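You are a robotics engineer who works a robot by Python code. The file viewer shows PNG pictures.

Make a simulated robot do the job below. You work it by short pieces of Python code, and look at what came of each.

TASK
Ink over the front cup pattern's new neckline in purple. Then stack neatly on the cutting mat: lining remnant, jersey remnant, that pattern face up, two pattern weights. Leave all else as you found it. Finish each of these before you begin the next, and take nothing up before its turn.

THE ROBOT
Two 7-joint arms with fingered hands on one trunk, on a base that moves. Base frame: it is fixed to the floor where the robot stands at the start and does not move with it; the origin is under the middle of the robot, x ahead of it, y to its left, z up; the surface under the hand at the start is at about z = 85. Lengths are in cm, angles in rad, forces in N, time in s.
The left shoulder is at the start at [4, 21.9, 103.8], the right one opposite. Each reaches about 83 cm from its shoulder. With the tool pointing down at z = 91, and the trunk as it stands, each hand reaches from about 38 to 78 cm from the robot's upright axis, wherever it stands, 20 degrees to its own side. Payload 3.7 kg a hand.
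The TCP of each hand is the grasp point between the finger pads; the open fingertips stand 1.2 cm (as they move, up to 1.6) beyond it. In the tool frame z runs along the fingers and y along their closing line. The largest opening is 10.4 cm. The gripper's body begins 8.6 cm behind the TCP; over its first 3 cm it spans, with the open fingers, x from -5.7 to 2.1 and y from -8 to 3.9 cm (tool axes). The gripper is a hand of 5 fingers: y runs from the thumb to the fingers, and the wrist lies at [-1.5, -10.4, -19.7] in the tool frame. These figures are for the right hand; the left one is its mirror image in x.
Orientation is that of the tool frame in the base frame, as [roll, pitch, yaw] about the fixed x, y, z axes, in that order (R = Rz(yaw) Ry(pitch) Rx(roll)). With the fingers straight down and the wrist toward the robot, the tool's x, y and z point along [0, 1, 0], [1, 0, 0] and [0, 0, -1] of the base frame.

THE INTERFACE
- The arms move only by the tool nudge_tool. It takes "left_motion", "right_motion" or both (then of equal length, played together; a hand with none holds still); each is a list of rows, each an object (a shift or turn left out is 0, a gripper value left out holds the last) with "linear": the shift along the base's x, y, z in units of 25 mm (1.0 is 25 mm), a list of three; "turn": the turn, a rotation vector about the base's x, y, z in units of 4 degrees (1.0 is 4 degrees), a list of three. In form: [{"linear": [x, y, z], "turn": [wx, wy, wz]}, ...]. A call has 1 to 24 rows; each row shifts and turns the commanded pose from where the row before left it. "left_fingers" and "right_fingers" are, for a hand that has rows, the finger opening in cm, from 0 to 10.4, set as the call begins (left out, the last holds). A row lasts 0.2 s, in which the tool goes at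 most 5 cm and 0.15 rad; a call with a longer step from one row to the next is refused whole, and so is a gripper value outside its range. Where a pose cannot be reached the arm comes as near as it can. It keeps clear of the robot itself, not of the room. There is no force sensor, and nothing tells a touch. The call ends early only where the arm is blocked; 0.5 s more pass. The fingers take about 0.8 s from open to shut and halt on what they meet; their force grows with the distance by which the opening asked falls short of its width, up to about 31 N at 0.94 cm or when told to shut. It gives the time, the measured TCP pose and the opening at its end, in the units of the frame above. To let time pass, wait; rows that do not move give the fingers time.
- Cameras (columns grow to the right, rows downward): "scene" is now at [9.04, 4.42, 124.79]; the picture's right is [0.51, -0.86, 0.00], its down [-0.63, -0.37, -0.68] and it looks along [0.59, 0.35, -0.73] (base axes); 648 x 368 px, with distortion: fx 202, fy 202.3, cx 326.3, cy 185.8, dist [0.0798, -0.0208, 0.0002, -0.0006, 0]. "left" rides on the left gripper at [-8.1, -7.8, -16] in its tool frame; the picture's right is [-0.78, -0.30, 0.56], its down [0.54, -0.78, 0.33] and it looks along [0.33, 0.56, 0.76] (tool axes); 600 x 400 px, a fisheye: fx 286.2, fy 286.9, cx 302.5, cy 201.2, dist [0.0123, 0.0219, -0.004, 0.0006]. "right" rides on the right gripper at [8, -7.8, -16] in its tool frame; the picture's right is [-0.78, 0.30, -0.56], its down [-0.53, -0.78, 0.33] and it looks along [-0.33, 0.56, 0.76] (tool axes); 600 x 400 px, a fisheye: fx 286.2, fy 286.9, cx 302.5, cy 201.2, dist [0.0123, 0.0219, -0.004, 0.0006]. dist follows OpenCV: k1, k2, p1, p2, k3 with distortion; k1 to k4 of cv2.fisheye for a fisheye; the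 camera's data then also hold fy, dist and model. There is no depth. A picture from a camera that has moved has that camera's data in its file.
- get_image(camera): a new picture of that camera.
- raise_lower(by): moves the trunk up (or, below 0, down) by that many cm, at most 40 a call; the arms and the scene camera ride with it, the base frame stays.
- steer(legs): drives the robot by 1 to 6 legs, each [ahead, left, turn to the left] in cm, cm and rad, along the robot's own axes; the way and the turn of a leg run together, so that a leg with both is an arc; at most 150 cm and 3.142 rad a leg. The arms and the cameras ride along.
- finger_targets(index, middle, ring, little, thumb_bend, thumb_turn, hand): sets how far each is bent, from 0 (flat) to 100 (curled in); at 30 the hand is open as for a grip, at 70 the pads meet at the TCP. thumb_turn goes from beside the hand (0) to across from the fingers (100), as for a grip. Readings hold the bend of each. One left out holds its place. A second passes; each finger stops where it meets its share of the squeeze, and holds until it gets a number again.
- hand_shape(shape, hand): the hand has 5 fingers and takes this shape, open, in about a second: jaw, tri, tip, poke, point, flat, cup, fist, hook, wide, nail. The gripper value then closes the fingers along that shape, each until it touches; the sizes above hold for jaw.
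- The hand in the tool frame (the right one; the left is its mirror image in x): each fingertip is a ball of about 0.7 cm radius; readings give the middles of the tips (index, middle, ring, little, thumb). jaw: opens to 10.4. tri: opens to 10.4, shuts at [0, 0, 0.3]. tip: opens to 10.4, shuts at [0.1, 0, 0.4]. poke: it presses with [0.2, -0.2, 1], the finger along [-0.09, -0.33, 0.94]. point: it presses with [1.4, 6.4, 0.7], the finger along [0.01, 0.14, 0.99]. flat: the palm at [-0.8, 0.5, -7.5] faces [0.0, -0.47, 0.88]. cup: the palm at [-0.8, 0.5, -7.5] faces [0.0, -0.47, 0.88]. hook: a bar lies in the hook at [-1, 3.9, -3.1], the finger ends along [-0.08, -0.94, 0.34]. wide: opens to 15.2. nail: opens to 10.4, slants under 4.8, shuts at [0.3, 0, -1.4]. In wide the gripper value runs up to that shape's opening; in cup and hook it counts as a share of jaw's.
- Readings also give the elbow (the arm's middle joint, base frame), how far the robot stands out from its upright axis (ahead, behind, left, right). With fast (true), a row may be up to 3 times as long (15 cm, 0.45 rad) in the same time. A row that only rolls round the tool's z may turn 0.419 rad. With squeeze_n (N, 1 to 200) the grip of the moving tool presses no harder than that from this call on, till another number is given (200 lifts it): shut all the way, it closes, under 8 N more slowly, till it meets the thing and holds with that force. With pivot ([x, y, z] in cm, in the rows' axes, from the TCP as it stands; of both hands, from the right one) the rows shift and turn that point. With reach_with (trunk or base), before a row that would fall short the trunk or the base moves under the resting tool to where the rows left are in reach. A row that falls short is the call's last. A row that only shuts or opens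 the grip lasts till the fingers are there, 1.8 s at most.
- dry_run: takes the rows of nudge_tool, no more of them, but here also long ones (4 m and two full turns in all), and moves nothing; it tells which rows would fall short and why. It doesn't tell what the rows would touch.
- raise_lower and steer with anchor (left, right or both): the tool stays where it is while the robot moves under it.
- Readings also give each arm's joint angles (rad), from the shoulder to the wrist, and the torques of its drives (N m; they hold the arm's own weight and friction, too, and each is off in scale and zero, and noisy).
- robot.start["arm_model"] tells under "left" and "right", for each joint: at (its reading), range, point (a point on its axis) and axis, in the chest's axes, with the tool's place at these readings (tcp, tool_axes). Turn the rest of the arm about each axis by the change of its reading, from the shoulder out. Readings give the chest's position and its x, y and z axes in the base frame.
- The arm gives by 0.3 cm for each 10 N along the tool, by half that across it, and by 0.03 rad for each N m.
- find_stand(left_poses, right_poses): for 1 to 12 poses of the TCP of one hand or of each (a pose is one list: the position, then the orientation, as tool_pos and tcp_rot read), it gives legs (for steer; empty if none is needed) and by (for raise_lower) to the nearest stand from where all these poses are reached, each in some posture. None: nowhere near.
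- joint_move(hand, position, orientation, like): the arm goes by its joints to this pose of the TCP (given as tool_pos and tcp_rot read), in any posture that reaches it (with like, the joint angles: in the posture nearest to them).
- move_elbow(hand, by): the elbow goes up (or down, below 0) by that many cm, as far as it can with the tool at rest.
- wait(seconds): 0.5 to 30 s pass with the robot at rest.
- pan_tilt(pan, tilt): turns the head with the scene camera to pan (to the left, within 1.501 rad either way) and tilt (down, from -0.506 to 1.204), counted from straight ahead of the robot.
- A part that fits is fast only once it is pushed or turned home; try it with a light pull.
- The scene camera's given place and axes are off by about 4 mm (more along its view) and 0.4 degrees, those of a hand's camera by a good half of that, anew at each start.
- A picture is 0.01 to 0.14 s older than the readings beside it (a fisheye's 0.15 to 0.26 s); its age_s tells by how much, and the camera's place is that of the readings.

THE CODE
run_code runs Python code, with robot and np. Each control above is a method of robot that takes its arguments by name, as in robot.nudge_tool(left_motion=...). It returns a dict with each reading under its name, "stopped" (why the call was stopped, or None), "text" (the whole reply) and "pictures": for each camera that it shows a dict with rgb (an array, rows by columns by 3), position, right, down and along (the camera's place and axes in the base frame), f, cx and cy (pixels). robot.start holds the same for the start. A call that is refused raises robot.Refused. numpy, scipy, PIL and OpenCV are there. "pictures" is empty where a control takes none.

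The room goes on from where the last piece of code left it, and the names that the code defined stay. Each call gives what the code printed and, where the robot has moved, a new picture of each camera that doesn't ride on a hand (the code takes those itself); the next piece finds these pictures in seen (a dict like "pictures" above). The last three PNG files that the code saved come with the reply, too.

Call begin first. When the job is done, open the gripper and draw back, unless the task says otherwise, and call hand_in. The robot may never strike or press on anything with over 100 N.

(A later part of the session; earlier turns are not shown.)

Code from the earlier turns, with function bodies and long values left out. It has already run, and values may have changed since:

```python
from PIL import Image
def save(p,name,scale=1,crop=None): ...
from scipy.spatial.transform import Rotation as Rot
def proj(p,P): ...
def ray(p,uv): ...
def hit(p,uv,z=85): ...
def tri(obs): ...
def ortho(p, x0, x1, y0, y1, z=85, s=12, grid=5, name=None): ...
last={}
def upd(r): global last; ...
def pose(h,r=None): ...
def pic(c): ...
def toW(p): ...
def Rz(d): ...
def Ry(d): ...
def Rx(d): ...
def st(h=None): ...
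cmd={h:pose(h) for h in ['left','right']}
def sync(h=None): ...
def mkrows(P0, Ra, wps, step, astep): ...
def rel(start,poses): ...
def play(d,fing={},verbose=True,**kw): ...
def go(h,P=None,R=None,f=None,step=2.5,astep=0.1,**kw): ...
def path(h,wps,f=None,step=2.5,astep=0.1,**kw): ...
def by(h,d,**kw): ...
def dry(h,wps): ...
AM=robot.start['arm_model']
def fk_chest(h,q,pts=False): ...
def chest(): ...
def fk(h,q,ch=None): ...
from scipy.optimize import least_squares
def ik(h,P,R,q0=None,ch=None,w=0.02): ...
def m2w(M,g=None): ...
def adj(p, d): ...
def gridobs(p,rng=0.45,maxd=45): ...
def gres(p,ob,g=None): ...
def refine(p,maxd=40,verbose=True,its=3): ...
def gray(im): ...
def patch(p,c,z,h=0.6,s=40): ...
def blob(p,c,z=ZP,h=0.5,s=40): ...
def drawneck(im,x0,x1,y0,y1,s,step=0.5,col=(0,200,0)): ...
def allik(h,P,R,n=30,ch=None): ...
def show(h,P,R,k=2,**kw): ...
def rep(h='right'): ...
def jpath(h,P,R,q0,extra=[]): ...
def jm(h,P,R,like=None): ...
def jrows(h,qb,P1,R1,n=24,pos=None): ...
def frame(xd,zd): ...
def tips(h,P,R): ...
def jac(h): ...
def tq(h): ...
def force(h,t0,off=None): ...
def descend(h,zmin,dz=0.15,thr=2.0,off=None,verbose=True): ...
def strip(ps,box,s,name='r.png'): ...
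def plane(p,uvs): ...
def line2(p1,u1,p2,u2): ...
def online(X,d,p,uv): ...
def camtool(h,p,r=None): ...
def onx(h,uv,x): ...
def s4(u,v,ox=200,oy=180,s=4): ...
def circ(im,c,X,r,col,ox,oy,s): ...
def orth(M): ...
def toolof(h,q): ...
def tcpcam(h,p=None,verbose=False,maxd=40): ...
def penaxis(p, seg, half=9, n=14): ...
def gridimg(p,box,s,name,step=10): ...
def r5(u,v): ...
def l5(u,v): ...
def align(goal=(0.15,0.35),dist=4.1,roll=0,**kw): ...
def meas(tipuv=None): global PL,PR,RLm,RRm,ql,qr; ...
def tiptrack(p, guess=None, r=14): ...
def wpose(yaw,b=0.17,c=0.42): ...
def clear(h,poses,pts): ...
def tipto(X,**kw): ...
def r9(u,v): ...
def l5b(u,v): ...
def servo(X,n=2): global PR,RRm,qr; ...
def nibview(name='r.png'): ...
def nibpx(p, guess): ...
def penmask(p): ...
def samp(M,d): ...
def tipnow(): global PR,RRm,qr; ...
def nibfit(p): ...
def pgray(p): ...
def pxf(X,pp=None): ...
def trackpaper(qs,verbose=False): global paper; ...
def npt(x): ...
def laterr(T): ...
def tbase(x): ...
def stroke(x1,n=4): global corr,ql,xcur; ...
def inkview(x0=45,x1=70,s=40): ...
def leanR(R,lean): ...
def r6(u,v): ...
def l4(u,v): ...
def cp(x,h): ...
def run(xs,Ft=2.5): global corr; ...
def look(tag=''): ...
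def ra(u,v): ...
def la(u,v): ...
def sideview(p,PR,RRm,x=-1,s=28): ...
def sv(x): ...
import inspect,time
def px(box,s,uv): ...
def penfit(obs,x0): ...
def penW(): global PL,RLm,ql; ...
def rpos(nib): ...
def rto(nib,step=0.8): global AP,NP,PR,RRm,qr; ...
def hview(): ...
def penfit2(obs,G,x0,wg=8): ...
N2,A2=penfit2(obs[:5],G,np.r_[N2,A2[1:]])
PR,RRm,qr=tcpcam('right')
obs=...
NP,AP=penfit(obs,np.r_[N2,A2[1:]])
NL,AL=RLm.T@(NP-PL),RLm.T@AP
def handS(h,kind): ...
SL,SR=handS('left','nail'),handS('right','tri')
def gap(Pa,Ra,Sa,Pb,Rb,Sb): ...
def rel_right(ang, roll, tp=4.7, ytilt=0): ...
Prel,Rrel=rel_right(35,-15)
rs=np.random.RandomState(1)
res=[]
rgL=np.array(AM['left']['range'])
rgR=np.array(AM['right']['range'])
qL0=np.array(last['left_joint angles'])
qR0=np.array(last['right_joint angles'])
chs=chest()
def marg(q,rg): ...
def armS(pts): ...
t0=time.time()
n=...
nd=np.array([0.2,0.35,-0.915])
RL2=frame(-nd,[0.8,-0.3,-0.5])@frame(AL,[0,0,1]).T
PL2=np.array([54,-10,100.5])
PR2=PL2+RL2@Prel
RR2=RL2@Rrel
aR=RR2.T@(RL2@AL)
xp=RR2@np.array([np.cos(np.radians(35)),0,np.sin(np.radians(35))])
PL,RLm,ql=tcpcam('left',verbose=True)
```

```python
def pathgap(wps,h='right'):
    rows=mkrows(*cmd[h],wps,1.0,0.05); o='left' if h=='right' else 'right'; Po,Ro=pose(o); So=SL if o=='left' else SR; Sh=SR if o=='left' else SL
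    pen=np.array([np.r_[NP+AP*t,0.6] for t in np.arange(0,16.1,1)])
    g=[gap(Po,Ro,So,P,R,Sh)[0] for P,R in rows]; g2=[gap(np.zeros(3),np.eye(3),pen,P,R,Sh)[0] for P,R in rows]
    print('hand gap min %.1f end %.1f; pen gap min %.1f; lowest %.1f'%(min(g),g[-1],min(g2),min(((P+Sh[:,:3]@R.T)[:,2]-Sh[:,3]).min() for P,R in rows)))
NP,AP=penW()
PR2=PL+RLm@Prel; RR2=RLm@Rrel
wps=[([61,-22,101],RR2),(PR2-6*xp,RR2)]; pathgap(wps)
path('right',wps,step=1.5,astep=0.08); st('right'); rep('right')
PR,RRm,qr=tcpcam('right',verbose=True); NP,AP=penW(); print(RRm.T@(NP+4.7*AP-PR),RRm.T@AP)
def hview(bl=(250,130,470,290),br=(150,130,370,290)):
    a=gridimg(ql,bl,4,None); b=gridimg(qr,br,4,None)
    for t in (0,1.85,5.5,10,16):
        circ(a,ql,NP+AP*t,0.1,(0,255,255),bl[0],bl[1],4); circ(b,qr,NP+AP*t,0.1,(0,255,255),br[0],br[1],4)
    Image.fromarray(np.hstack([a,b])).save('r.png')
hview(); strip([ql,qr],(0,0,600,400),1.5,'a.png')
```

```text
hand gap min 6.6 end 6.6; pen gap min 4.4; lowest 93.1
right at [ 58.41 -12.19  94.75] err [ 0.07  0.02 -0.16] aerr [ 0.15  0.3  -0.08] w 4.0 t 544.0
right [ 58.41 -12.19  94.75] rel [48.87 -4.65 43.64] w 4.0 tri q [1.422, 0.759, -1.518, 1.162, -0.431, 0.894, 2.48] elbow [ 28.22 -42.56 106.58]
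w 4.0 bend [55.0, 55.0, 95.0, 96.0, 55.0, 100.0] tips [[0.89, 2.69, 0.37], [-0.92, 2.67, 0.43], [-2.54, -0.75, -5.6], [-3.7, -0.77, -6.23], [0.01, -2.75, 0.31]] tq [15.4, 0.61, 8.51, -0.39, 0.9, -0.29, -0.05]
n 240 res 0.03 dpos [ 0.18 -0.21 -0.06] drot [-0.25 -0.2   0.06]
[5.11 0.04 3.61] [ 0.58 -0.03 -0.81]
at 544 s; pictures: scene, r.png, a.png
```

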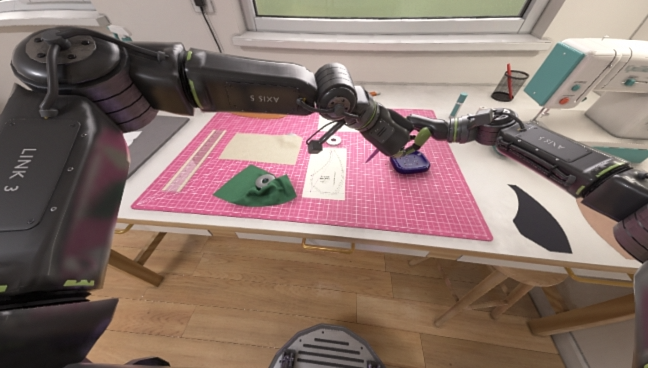

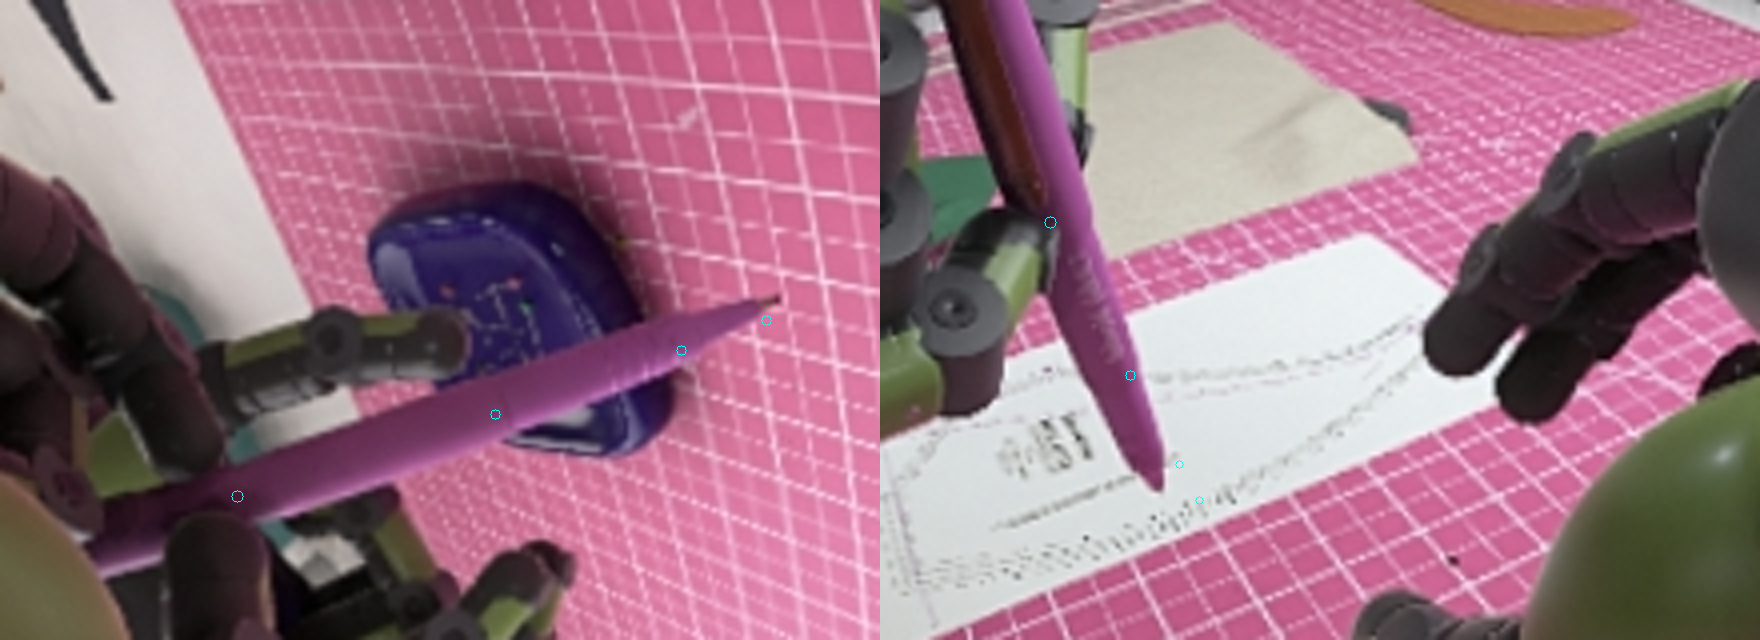

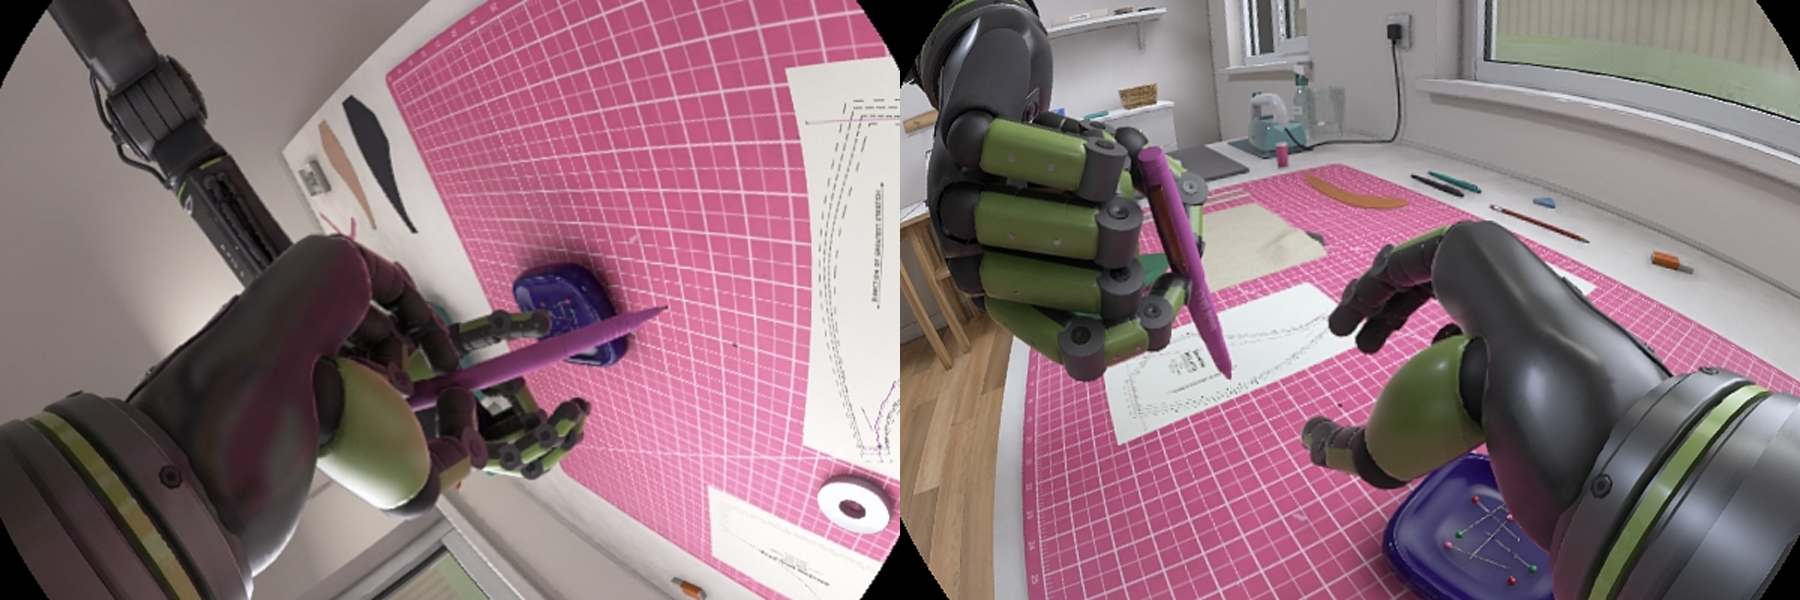

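```python
obs=[(ql,px((250,130),4,(780,298)),0,1),(ql,px((250,130),4,(686,336)),1.85,0.5),(ql,px((250,130),4,(500,402)),5.5,0.5),(ql,px((250,130),4,(236,490)),10.0,0.5),
     (qr,px((150,130),4,(281,493)),0,0.7),(qr,px((0,0),1.5,(253,154)),16,0.5)]
NP,AP=penfit(obs,np.r_[NP,AP[1:]/AP[0]]) if AP[0]>0.3 else (None,None)
def penfit3(obs,N0,A0):
    B=frame(A0,[0.3,1,0.1])
    def un(v): a=B@np.array([1,v[3],v[4]]); return v[:3],a/np.linalg.norm(a)
    def f(v):
        N,a=un(v); return np.concatenate([(proj(p,(N+a*t)[None])[0]-uv)*w for p,uv,t,w in obs])
    s=least_squares(f,np.r_[N0,0,0]); print(s.fun.round(1)); return un(s.x)
NP,AP=penfit3(obs,PL+RLm@NL,RLm@AL); NL,AL=RLm.T@(NP-PL),RLm.T@AP; print(NL,AL,NL+10.4*AL)
Prel,Rrel=rel_right(34,-15); PR2=PL+RLm@Prel; RR2=RLm@Rrel
def rcorr(Pt,Rt_,step=1.0):
    # move the right hand so that its camera-measured pose becomes Pt,Rt_
    global PR,RRm,qr,NP,AP
    Pc,Rc=cmd['right']; go('right',Pc+(Pt-PR),Rt_@RRm.T@Rc,step=step,astep=0.06,verbose=False)
    PR,RRm,qr=tcpcam('right'); NP,AP=penW(); n,a=RRm.T@(NP-PR),RRm.T@AP; t=(np.array([0,0,0.3])-n)@a; print('pinch at t=%.2f'%t,n+t*a,'axis',a,'lw',last['left_grip_width'])
pathgap([(PR2-2*xp,RR2),(PR2,RR2)])
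rcorr(PR2-2*xp,RR2); hview(br=(170,130,390,290))
```

```text
[-0.  -0.1  0.5 -0.4 -0.6  0.5 -0.1  0.7  0.1  0.1 -0.1  0.4]
[-9.52 -0.71  3.49] [ 0.91  0.04 -0.42] [-0.09 -0.34 -0.88]
hand gap min 2.0 end 2.0; pen gap min 0.9; lowest 93.2
pinch at t=4.33 [ 1.03 -0.75  0.98] axis [ 0.55 -0.   -0.83] lw 0.69
at 545 s; pictures: scene, r.png
```

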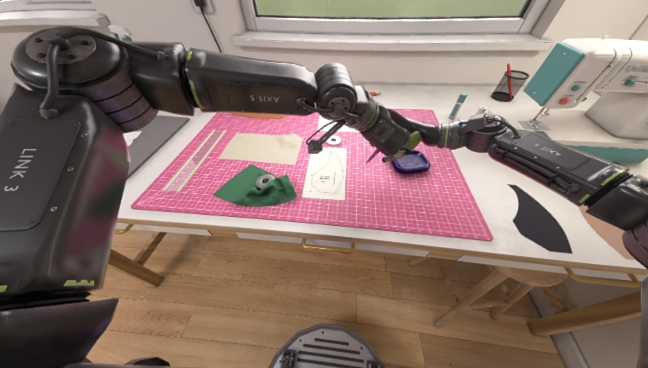

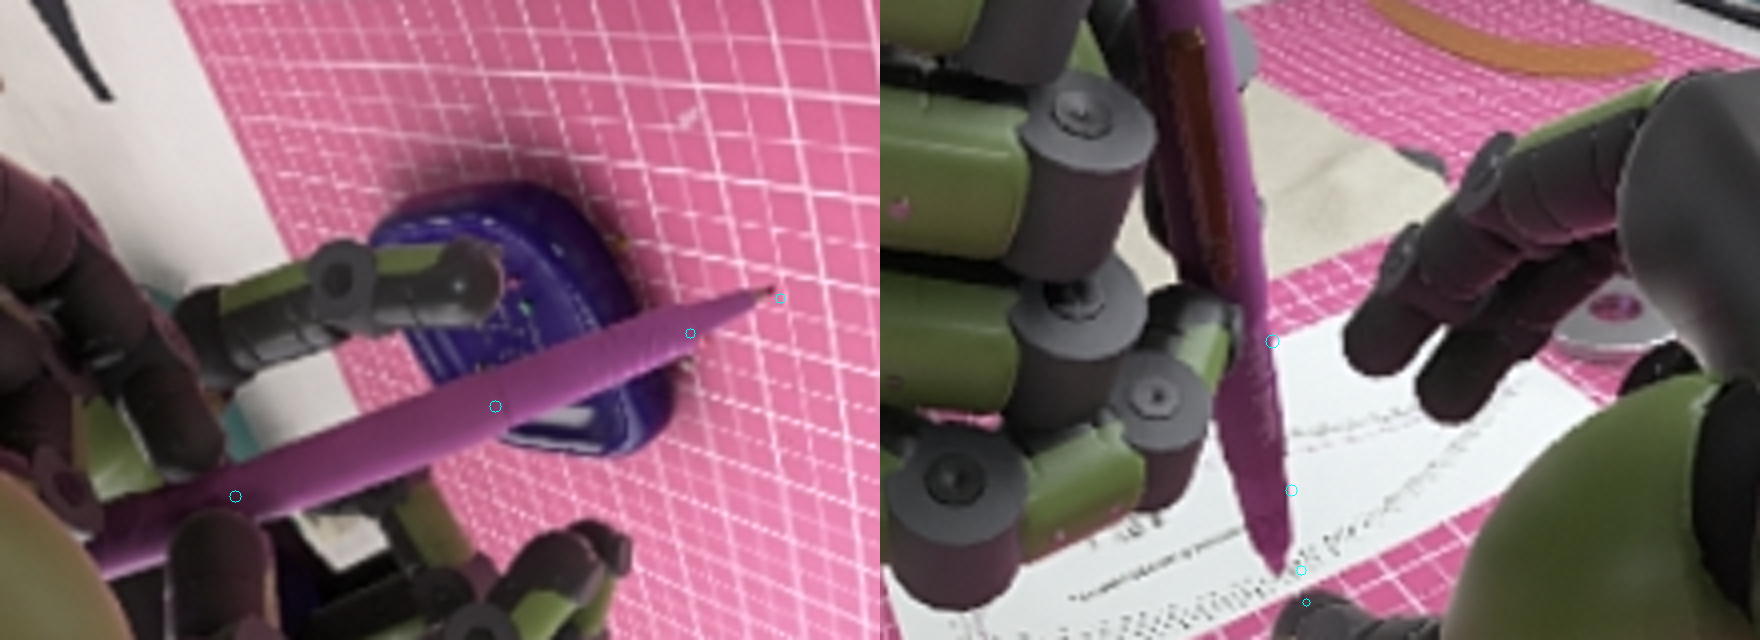

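```python
PR,RRm,qr=tcpcam('right',verbose=True); PL,RLm,ql=tcpcam('left',verbose=True); print(PR,pose('right')[0],cmd['right'][0],PL,pose('left')[0]); rep('left')
save(qr,'a.png',2)
Image.fromarray(gridimg(ql,(280,170,460,280),7,None)).save('l.png')
Image.fromarray(gridimg(qr,(200,80,320,290),5,None)).save('r.png')
```

```text
n 160 res 0.04 dpos [ 0.53  1.07 -0.18] drot [-0.53 -0.24 -0.31]
n 432 res 0.05 dpos [-0.1  -0.07 -0.39] drot [-0.1   0.05  0.09]
[55.59 -7.86 95.47] [55.43 -8.96 95.77] [55.34 -9.03 95.8 ] [ 53.94 -10.31 100.26] [ 54.01 -10.27 100.51]
w 0.69 bend [75.0, 100.0, 100.0, 100.0, 50.0, 100.0] tips [[-0.43, 0.98, -1.39], [0.9, -0.17, -5.96], [2.49, -0.41, -6.61], [3.69, -0.53, -7.09], [-0.26, -1.24, -1.52]] tq [15.79, -0.19, 6.45, -1.55, -0.11, -1.01, 0.02]
at 545 s; pictures: a.png, l.png, r.png
```

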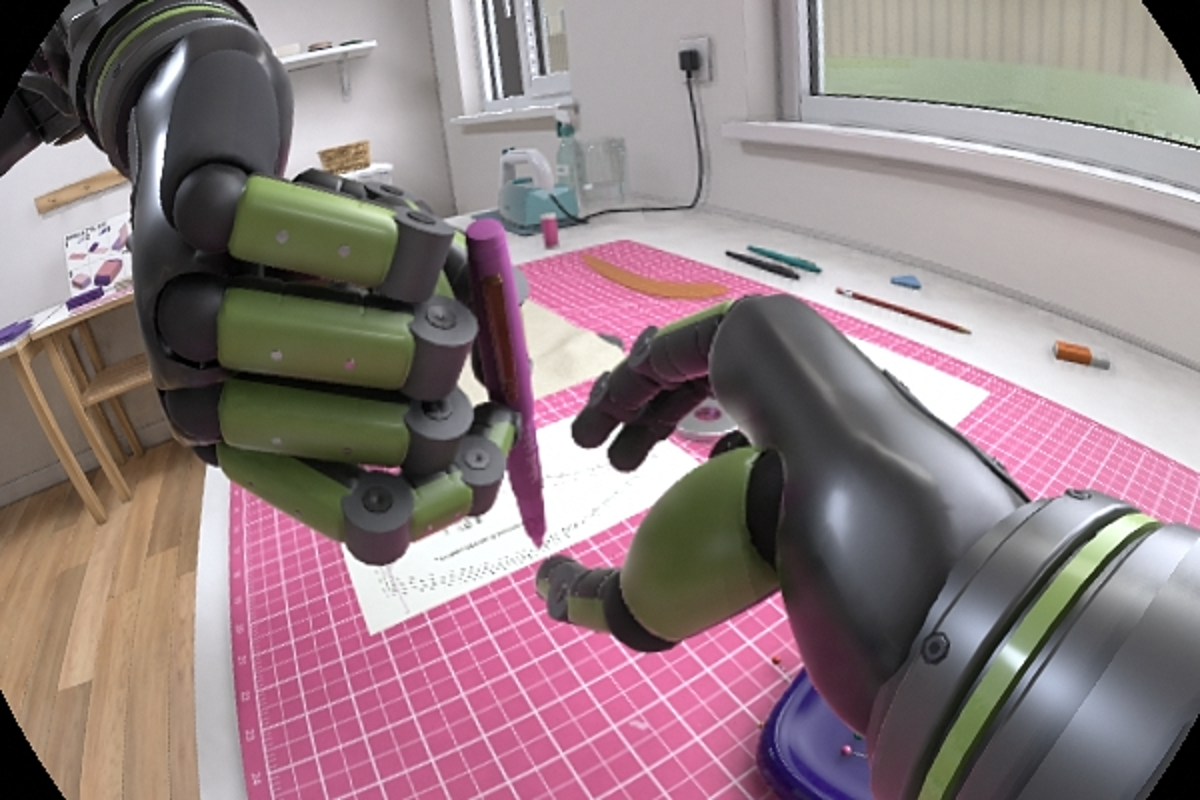

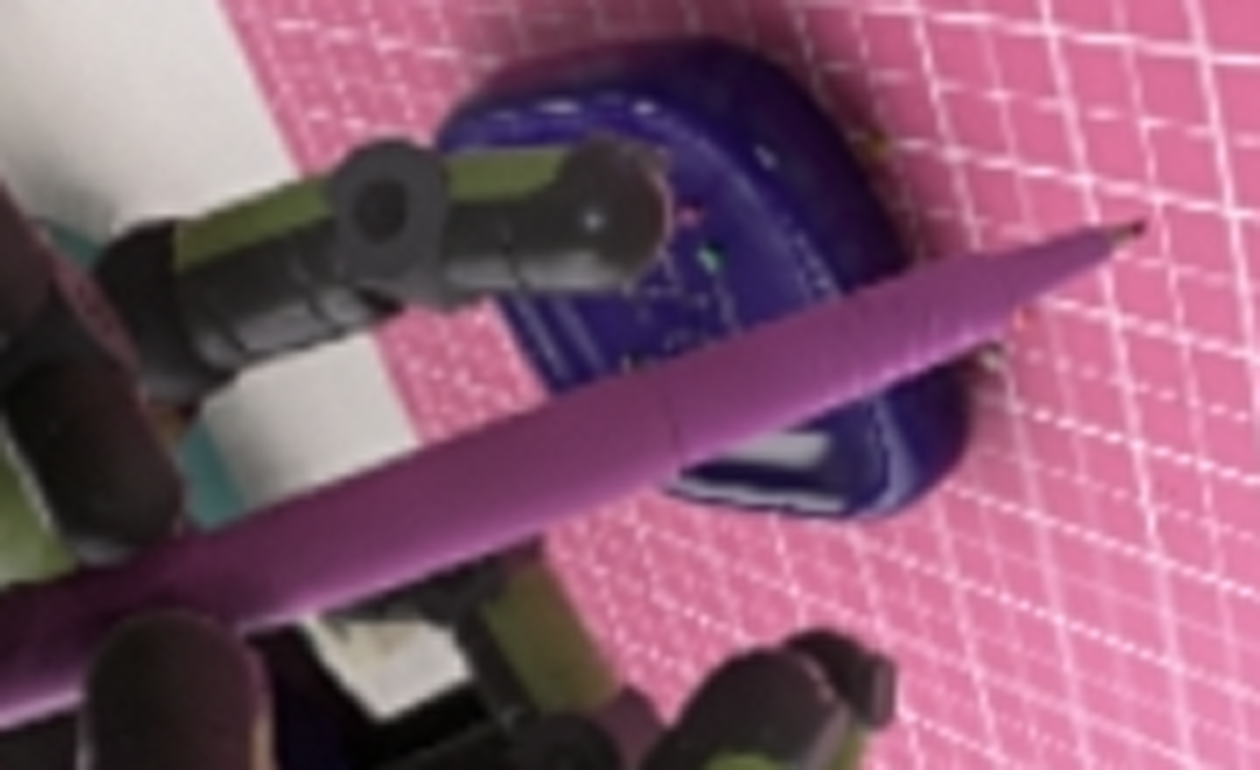

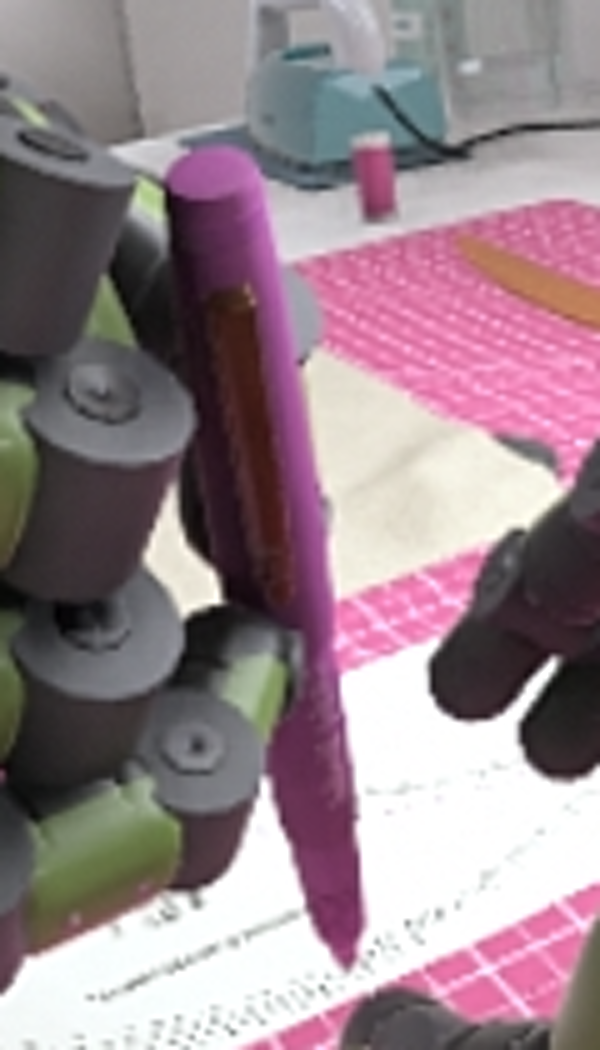

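```python
refine0=globals().get('refine0',refine)
def refine(p,maxd=40,verbose=True,its=3):
    best=None
    for d in [(0,0),(0.25,-0.25),(-0.25,-0.25),(0.25,0.25),(-0.25,0.25),(0,-0.5),(0.5,0),(-0.5,0),(0,0.5)]:
        p0=dict(p); p0['position']=p['position']+np.array([d[0],d[1],0]); q=refine0(p0,maxd=maxd,verbose=False,its=its)
        if q is p0: return p
        ob=gridobs(q,maxd=maxd); e=abs(gres(q,ob)); good=(e<0.25).sum(); dev=np.linalg.norm(q['position']-p['position'])
        sc=good-150*max(dev-0.55,0)
        if best is None or sc>best[0]: best=(sc,q,good,len(e),dev)
        if dev<0.6 and good>0.8*len(e): break
    q=best[1]
    if verbose or best[4]>0.75: print('n',best[2],'/',best[3],'dpos',q['position']-p['position'])
    return q
PR,RRm,qr=tcpcam('right',verbose=True); print(PR)
obs=[(ql,px((280,170),7,(1144,225)),0,1),(ql,px((280,170),7,(985,298)),1.85,0.5),(ql,px((280,170),7,(665,420)),5.5,0.5),(ql,px((280,170),7,(200,585)),10.0,0.3),
     (qr,px((200,80),5,(348,972)),0,0.5),(qr,px((200,80),5,(212,175)),16,0.7)]
NP,AP=penfit3(obs,PL+RLm@NL,RLm@AL); NL,AL=RLm.T@(NP-PL),RLm.T@AP; print(NL,AL,NL+10.4*AL)
n,a=RRm.T@(NP-PR),RRm.T@AP; t=(np.array([0,0,0.3])-n)@a; print(t,n+t*a,a)
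hview(br=(170,130,390,290))
```

```text
n 185 / 185 dpos [ 0.54 -0.19 -0.17]
[55.6  -9.12 95.47]
[ 0.1  0.1  0.4 -0.6 -0.7  0.1  0.2  0.1  0.3 -0.1  0.  -0. ]
[-9.52 -0.49  3.55] [ 0.9   0.01 -0.43] [-0.14 -0.38 -0.94]
4.8378390757083745 [ 1.73 -0.13  1.49] [ 0.57  0.02 -0.82]
at 545 s; pictures: r.png
```

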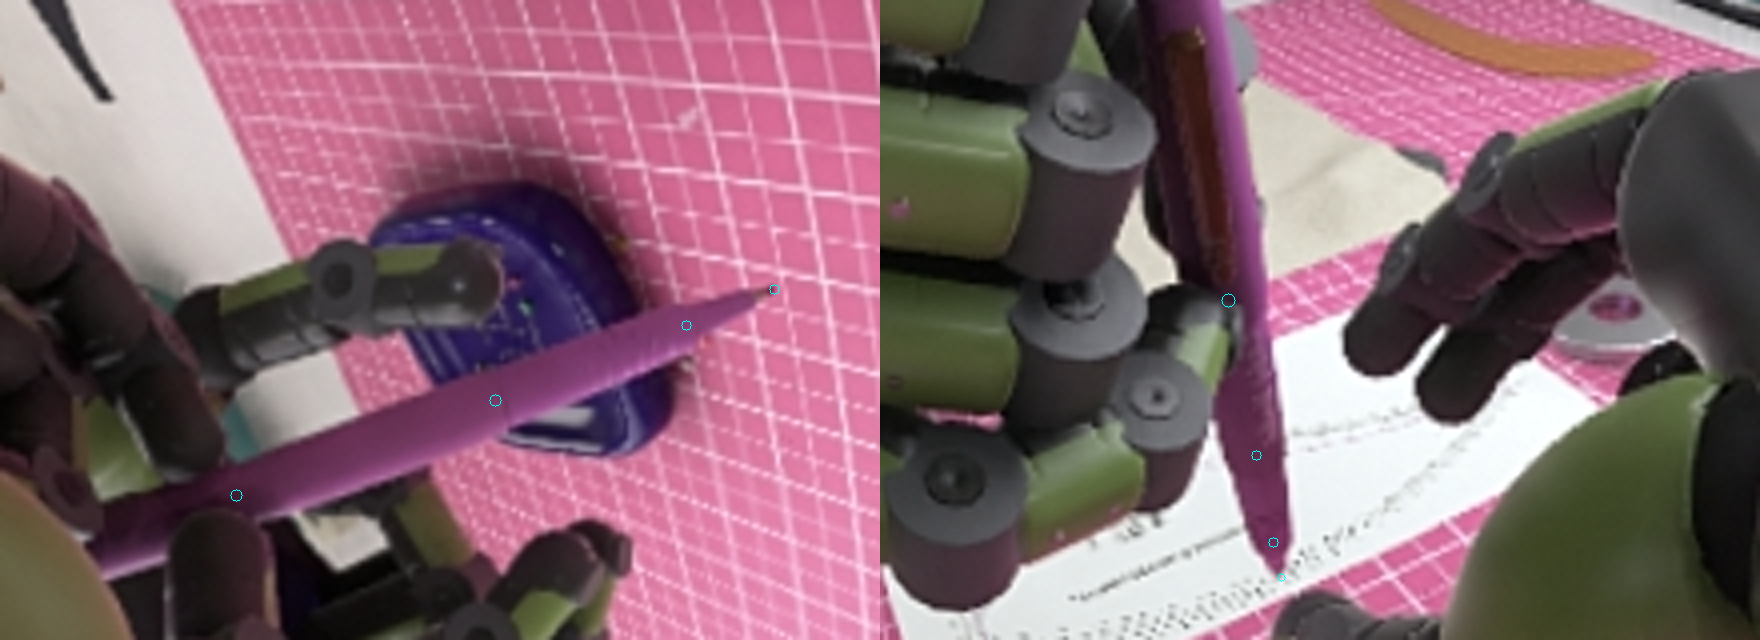

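```python
Prel,Rrel=rel_right(30,-15,tp=4.6); RR2=RLm@Rrel; PR2=PL+RLm@Prel-RR2@np.array([0,0.2,0]); pathgap([(PR2,RR2)])
rcorr(PR2,RR2,step=0.6)
rcorr(PR2,RR2,step=0.6); by('right',[0,0,0],f=2.0); rep('right')
PR,RRm,qr=tcpcam('right'); NP,AP=penW(); hview(br=(200,110,420,270))
```

```text
hand gap min 1.6 end 1.6; pen gap min 0.8; lowest 93.8
pinch at t=4.58 [-0.27  0.19  0.14] axis [ 0.51  0.   -0.86] lw 0.69
pinch at t=4.59 [-0.23  0.2   0.17] axis [ 0.51  0.   -0.86] lw 0.69
right at [53.74 -7.73 95.91] err [-0.12  0.11 -0.01] aerr [ 0.07  0.09 -0.2 ] w 1.79 t 548.7
w 1.79 bend [62.0, 62.0, 95.0, 96.0, 63.0, 100.0] tips [[0.81, 1.71, 0.46], [-0.88, 1.67, 0.38], [-2.48, -0.72, -5.51], [-3.7, -0.77, -6.23], [0.01, -1.84, 0.31]] tq [14.75, -0.1, 8.85, -0.7, 0.62, -0.38, -0.01]
at 549 s; pictures: scene, r.png
```

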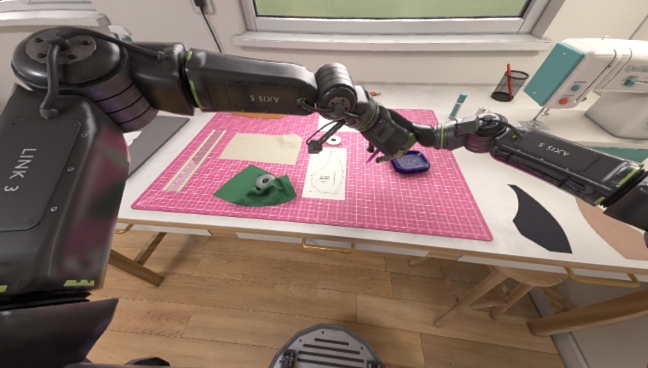

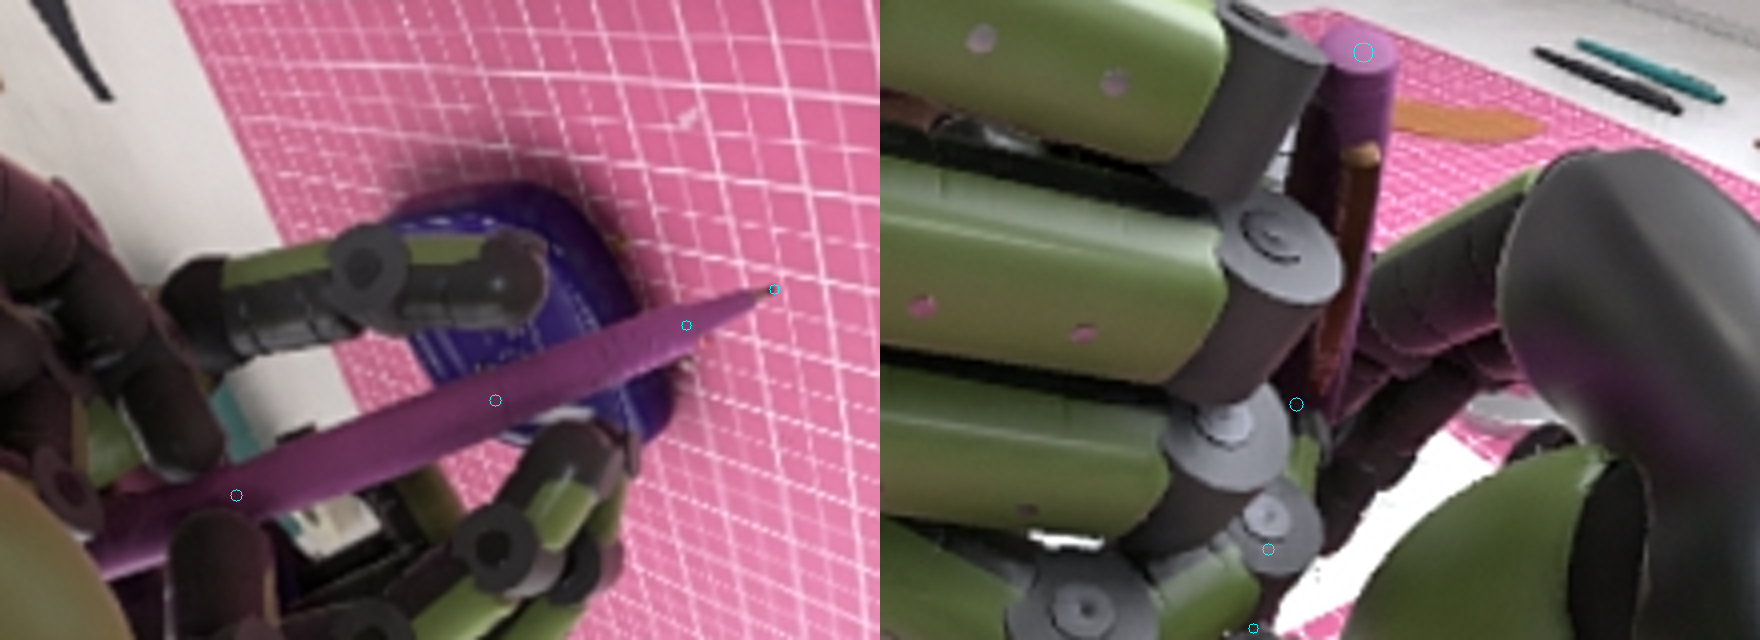

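```python
def pinchpos():
    global PR,RRm,qr,NP,AP
    PR,RRm,qr=tcpcam('right'); NP,AP=penW(); n,a=RRm.T@(NP-PR),RRm.T@AP; t=(np.array([0,0,0.33])-n)@a; print('pinch at t=%.2f'%t,n+t*a,'axis',a,'lw',last['left_grip_width']); return n+t*a
c=pinchpos(); by('right',RRm@(c-np.array([-0.02,0.15,0.33])),verbose=False); c=pinchpos()
if np.linalg.norm(c-np.array([-0.02,0.15,0.33]))>0.1:
    by('right',RRm@(c-np.array([-0.02,0.15,0.33]))*0.8,verbose=False); c=pinchpos()
a=gridimg(ql,(330,160,450,280),7,None)
for T_ in tips('right',PR,RRm)[[0,1,4]]: circ(a,ql,T_,0.7,(0,255,0),330,160,7)
Image.fromarray(a).save('a.png')
```

```text
pinch at t=4.60 [-0.05  0.24  0.3 ] axis [ 0.5   0.   -0.87] lw 0.69
pinch at t=4.65 [-0.01  0.14  0.32] axis [ 0.5   0.   -0.87] lw 0.69
at 549 s; pictures: scene, a.png
```

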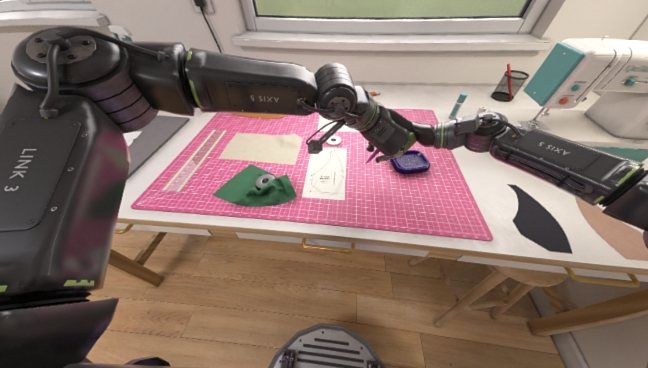

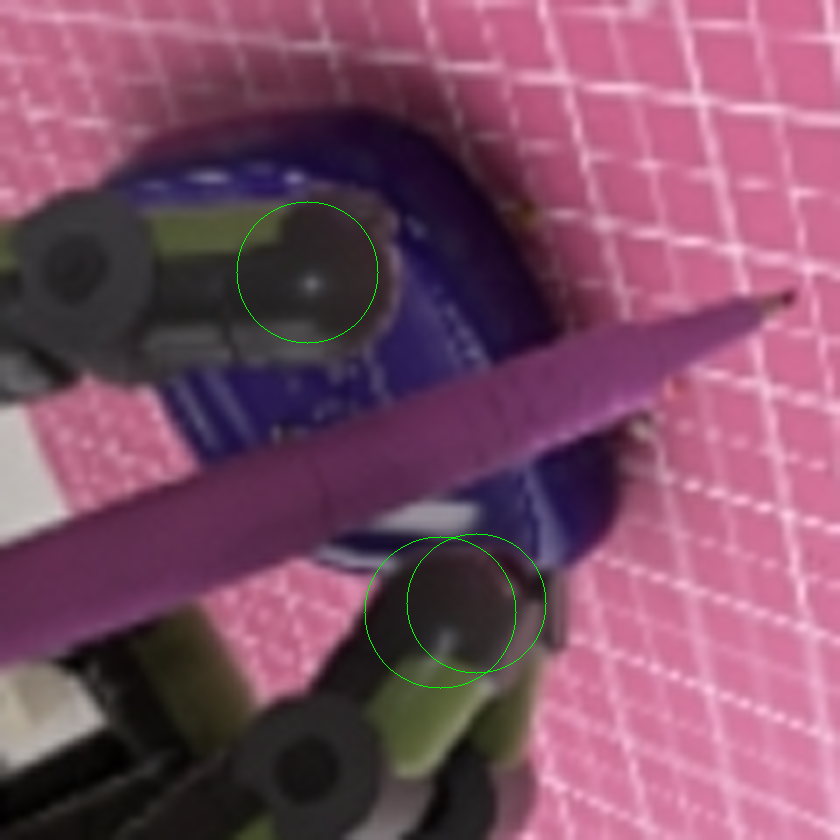

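```python
by('right',[0,0,0],f=0,squeeze_n=12); rep('right'); p1=pic('left')
upd(robot.wait(seconds=0.6)); rep('right'); rep('left')
PR,RRm,qr=tcpcam('right'); NP,AP=penW(); hview(br=(200,110,420,270))
```

```text
right at [53.86 -7.66 96.11] err [-0.1   0.16  0.16] aerr [ 0.07  0.09 -0.2 ] w 0.1 t 550.4
w 0.1 bend [70.0, 69.0, 96.0, 97.0, 69.0, 100.0] tips [[0.92, 0.51, 0.46], [-0.92, 0.9, 0.34], [-2.46, -0.71, -5.68], [-3.61, -0.8, -6.33], [-0.05, -0.85, 0.31]] tq [14.89, -0.16, 8.87, -0.48, 0.64, -0.5, 0.03]
w 0.03 bend [70.0, 69.0, 99.0, 100.0, 69.0, 100.0] tips [[0.81, 0.6, 0.29], [-0.98, 0.85, 0.46], [-2.48, -0.73, -6.23], [-3.64, -0.74, -6.76], [-0.05, -0.85, 0.31]] tq [14.99, 0.6, 9.11, -0.84, 0.7, -0.48, 0.01]
w 0.69 bend [75.0, 100.0, 100.0, 100.0, 50.0, 100.0] tips [[-0.43, 0.98, -1.39], [0.9, -0.17, -5.96], [2.49, -0.41, -6.61], [3.69, -0.53, -7.09], [-0.26, -1.24, -1.52]] tq [15.32, 0.09, 5.98, -1.4, -0.05, -0.82, 0.02]
at 551 s; pictures: scene, r.png
```

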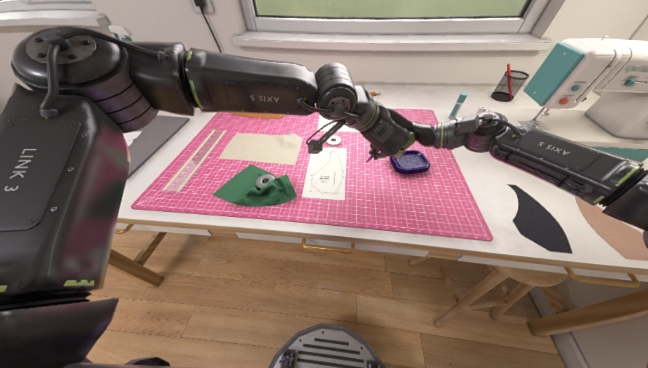

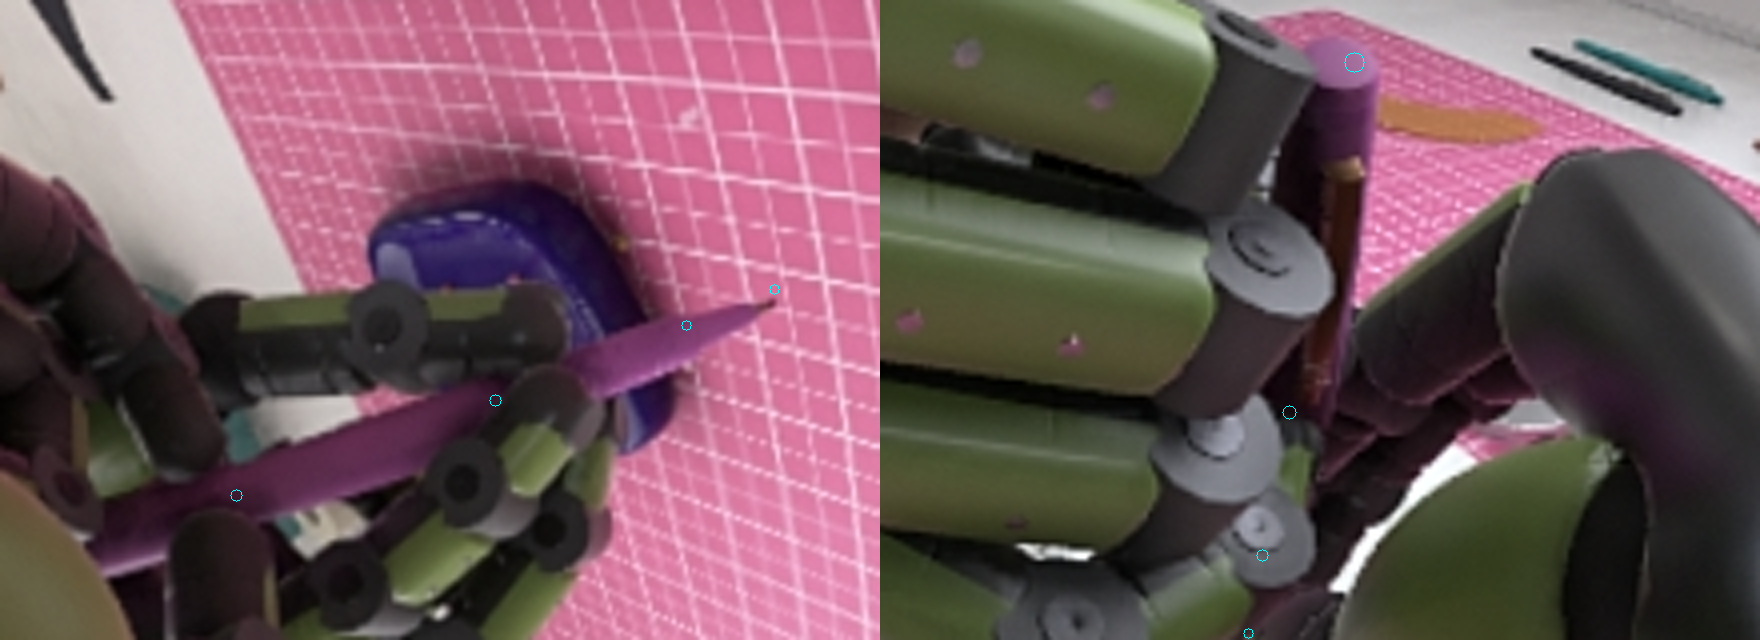

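```python
by('right',[0,0,0],f=0,squeeze_n=22); upd(robot.wait(seconds=0.5)); rep('right'); p1=pic('left'); r1=pic('right')
tl0,tr0=tq('left'),tq('right')
by('right',0.3*AP); print('F on right',force('right',tr0),'on left',force('left',tl0),AP); p2=pic('left'); r2=pic('right'); rep('right'); rep('left')
strip([p1,p2],(290,170,460,290),5,'a.png'); strip([r1,r2],(270,105,400,290),4,'r.png')
```

```text
right at [53.82 -7.61 96.1 ] err [-0.13  0.2   0.15] aerr [-0.03 -0.06 -0.43] w 0.03 t 551.7
w 0.0 bend [72.0, 70.0, 100.0, 100.0, 70.0, 100.0] tips [[0.94, -0.05, 0.21], [-1.07, 0.75, 0.25], [-2.46, -0.5, -6.59], [-3.68, -0.52, -7.03], [0.1, -0.86, 0.38]] tq [15.51, 0.32, 9.06, -1.28, 0.62, -0.44, 0.04]
right at [53.82 -7.66 96.1 ] err [-0.1   0.28 -0.13] aerr [-0.16 -0.18 -0.34] w 0.0 t 552.8
F on right [-1.92  0.67 -1.7 ] on left [ 2.46 -2.33  0.75] [-0.12 -0.39  0.91]
w 0.0 bend [71.0, 68.0, 100.0, 100.0, 70.0, 100.0] tips [[0.91, 0.12, 0.33], [-0.83, 0.86, 0.43], [-2.46, -0.5, -6.59], [-3.68, -0.52, -7.03], [0.15, -0.69, 0.31]] tq [16.28, 1.76, 9.81, -1.83, 0.77, -0.99, 0.16]
w 0.69 bend [75.0, 100.0, 100.0, 100.0, 50.0, 100.0] tips [[-0.27, 0.97, -1.43], [0.9, -0.17, -5.96], [2.49, -0.41, -6.61], [3.69, -0.53, -7.09], [-0.15, -1.29, -1.54]] tq [14.89, -0.14, 5.03, -0.84, 0.24, -0.17, 0.15]
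at 553 s; pictures: scene, a.png, r.png
```

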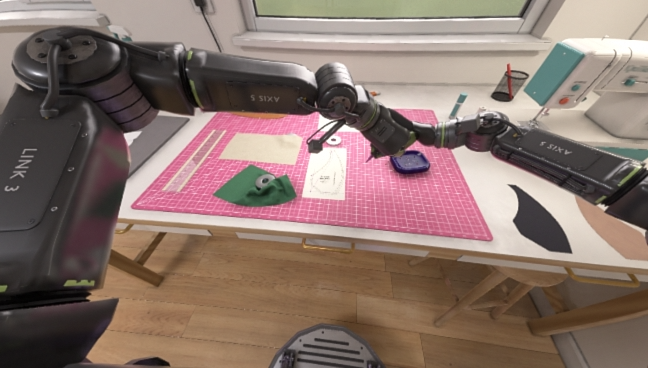

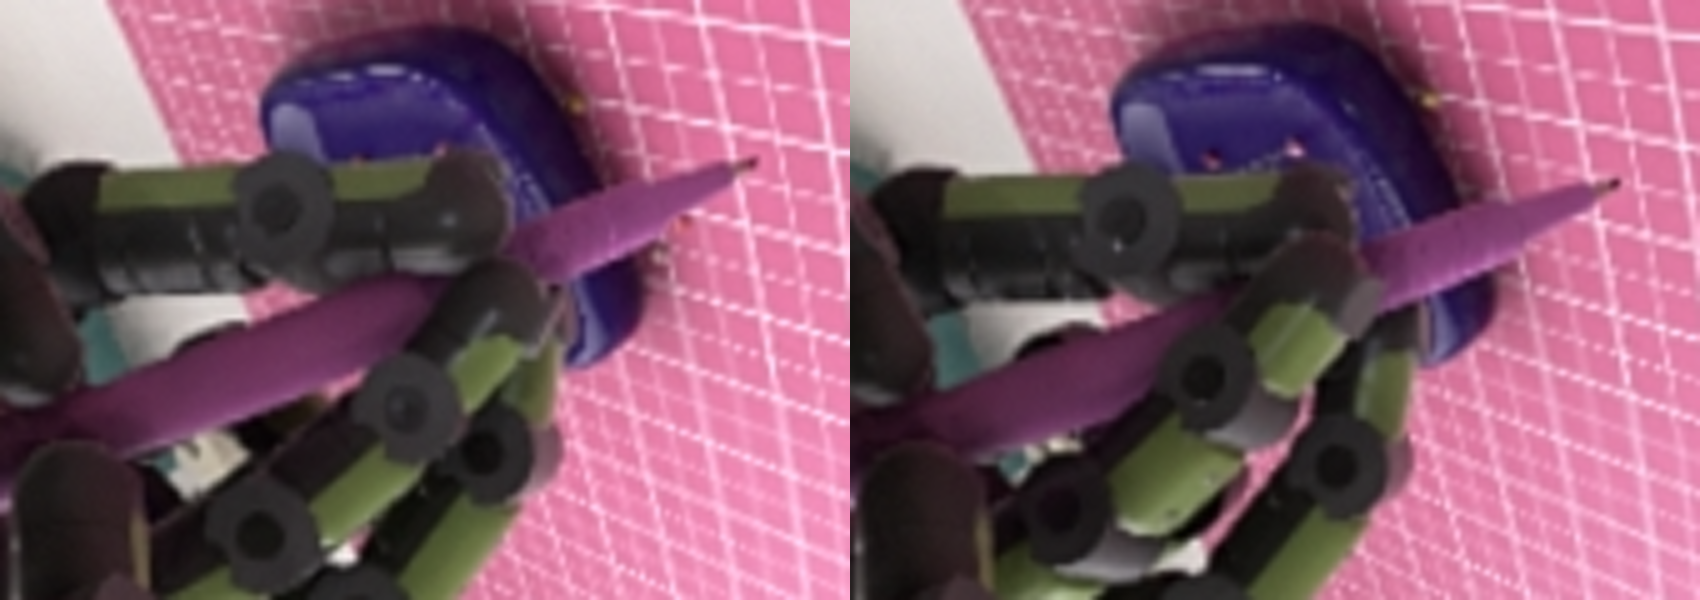

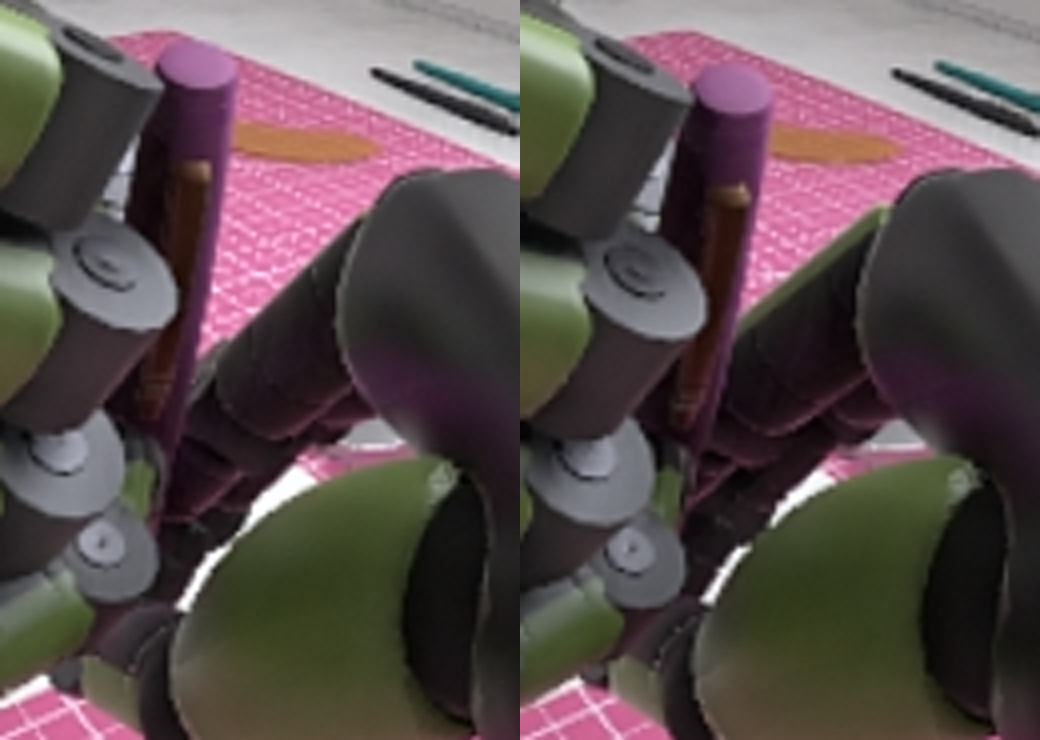

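```python
by('right',-0.3*AP,f=2.0,verbose=False); by('right',[0,0,0],verbose=False); rep('right'); rep('left')
PR,RRm,qr=tcpcam('right'); NP,AP=penW()
Image.fromarray(gridimg(ql,(280,170,460,280),7,None)).save('l.png')
Image.fromarray(gridimg(qr,(270,105,400,290),4,None)).save('r.png')
```

```text
w 2.04 bend [62.0, 62.0, 96.0, 97.0, 62.0, 100.0] tips [[0.86, 1.74, 0.37], [-0.84, 1.65, 0.47], [-2.51, -0.67, -5.71], [-3.55, -0.8, -6.24], [-0.05, -1.83, 0.32]] tq [14.51, -0.28, 8.84, -0.66, 0.61, -0.39, 0.01]
w 0.67 bend [75.0, 100.0, 100.0, 100.0, 50.0, 100.0] tips [[-0.37, 1.02, -1.44], [0.9, -0.17, -5.96], [2.49, -0.41, -6.61], [3.69, -0.53, -7.09], [-0.15, -1.29, -1.54]] tq [15.79, 0.3, 6.46, -1.47, -0.11, -0.99, -0.02]
at 554 s; pictures: scene, l.png, r.png
```

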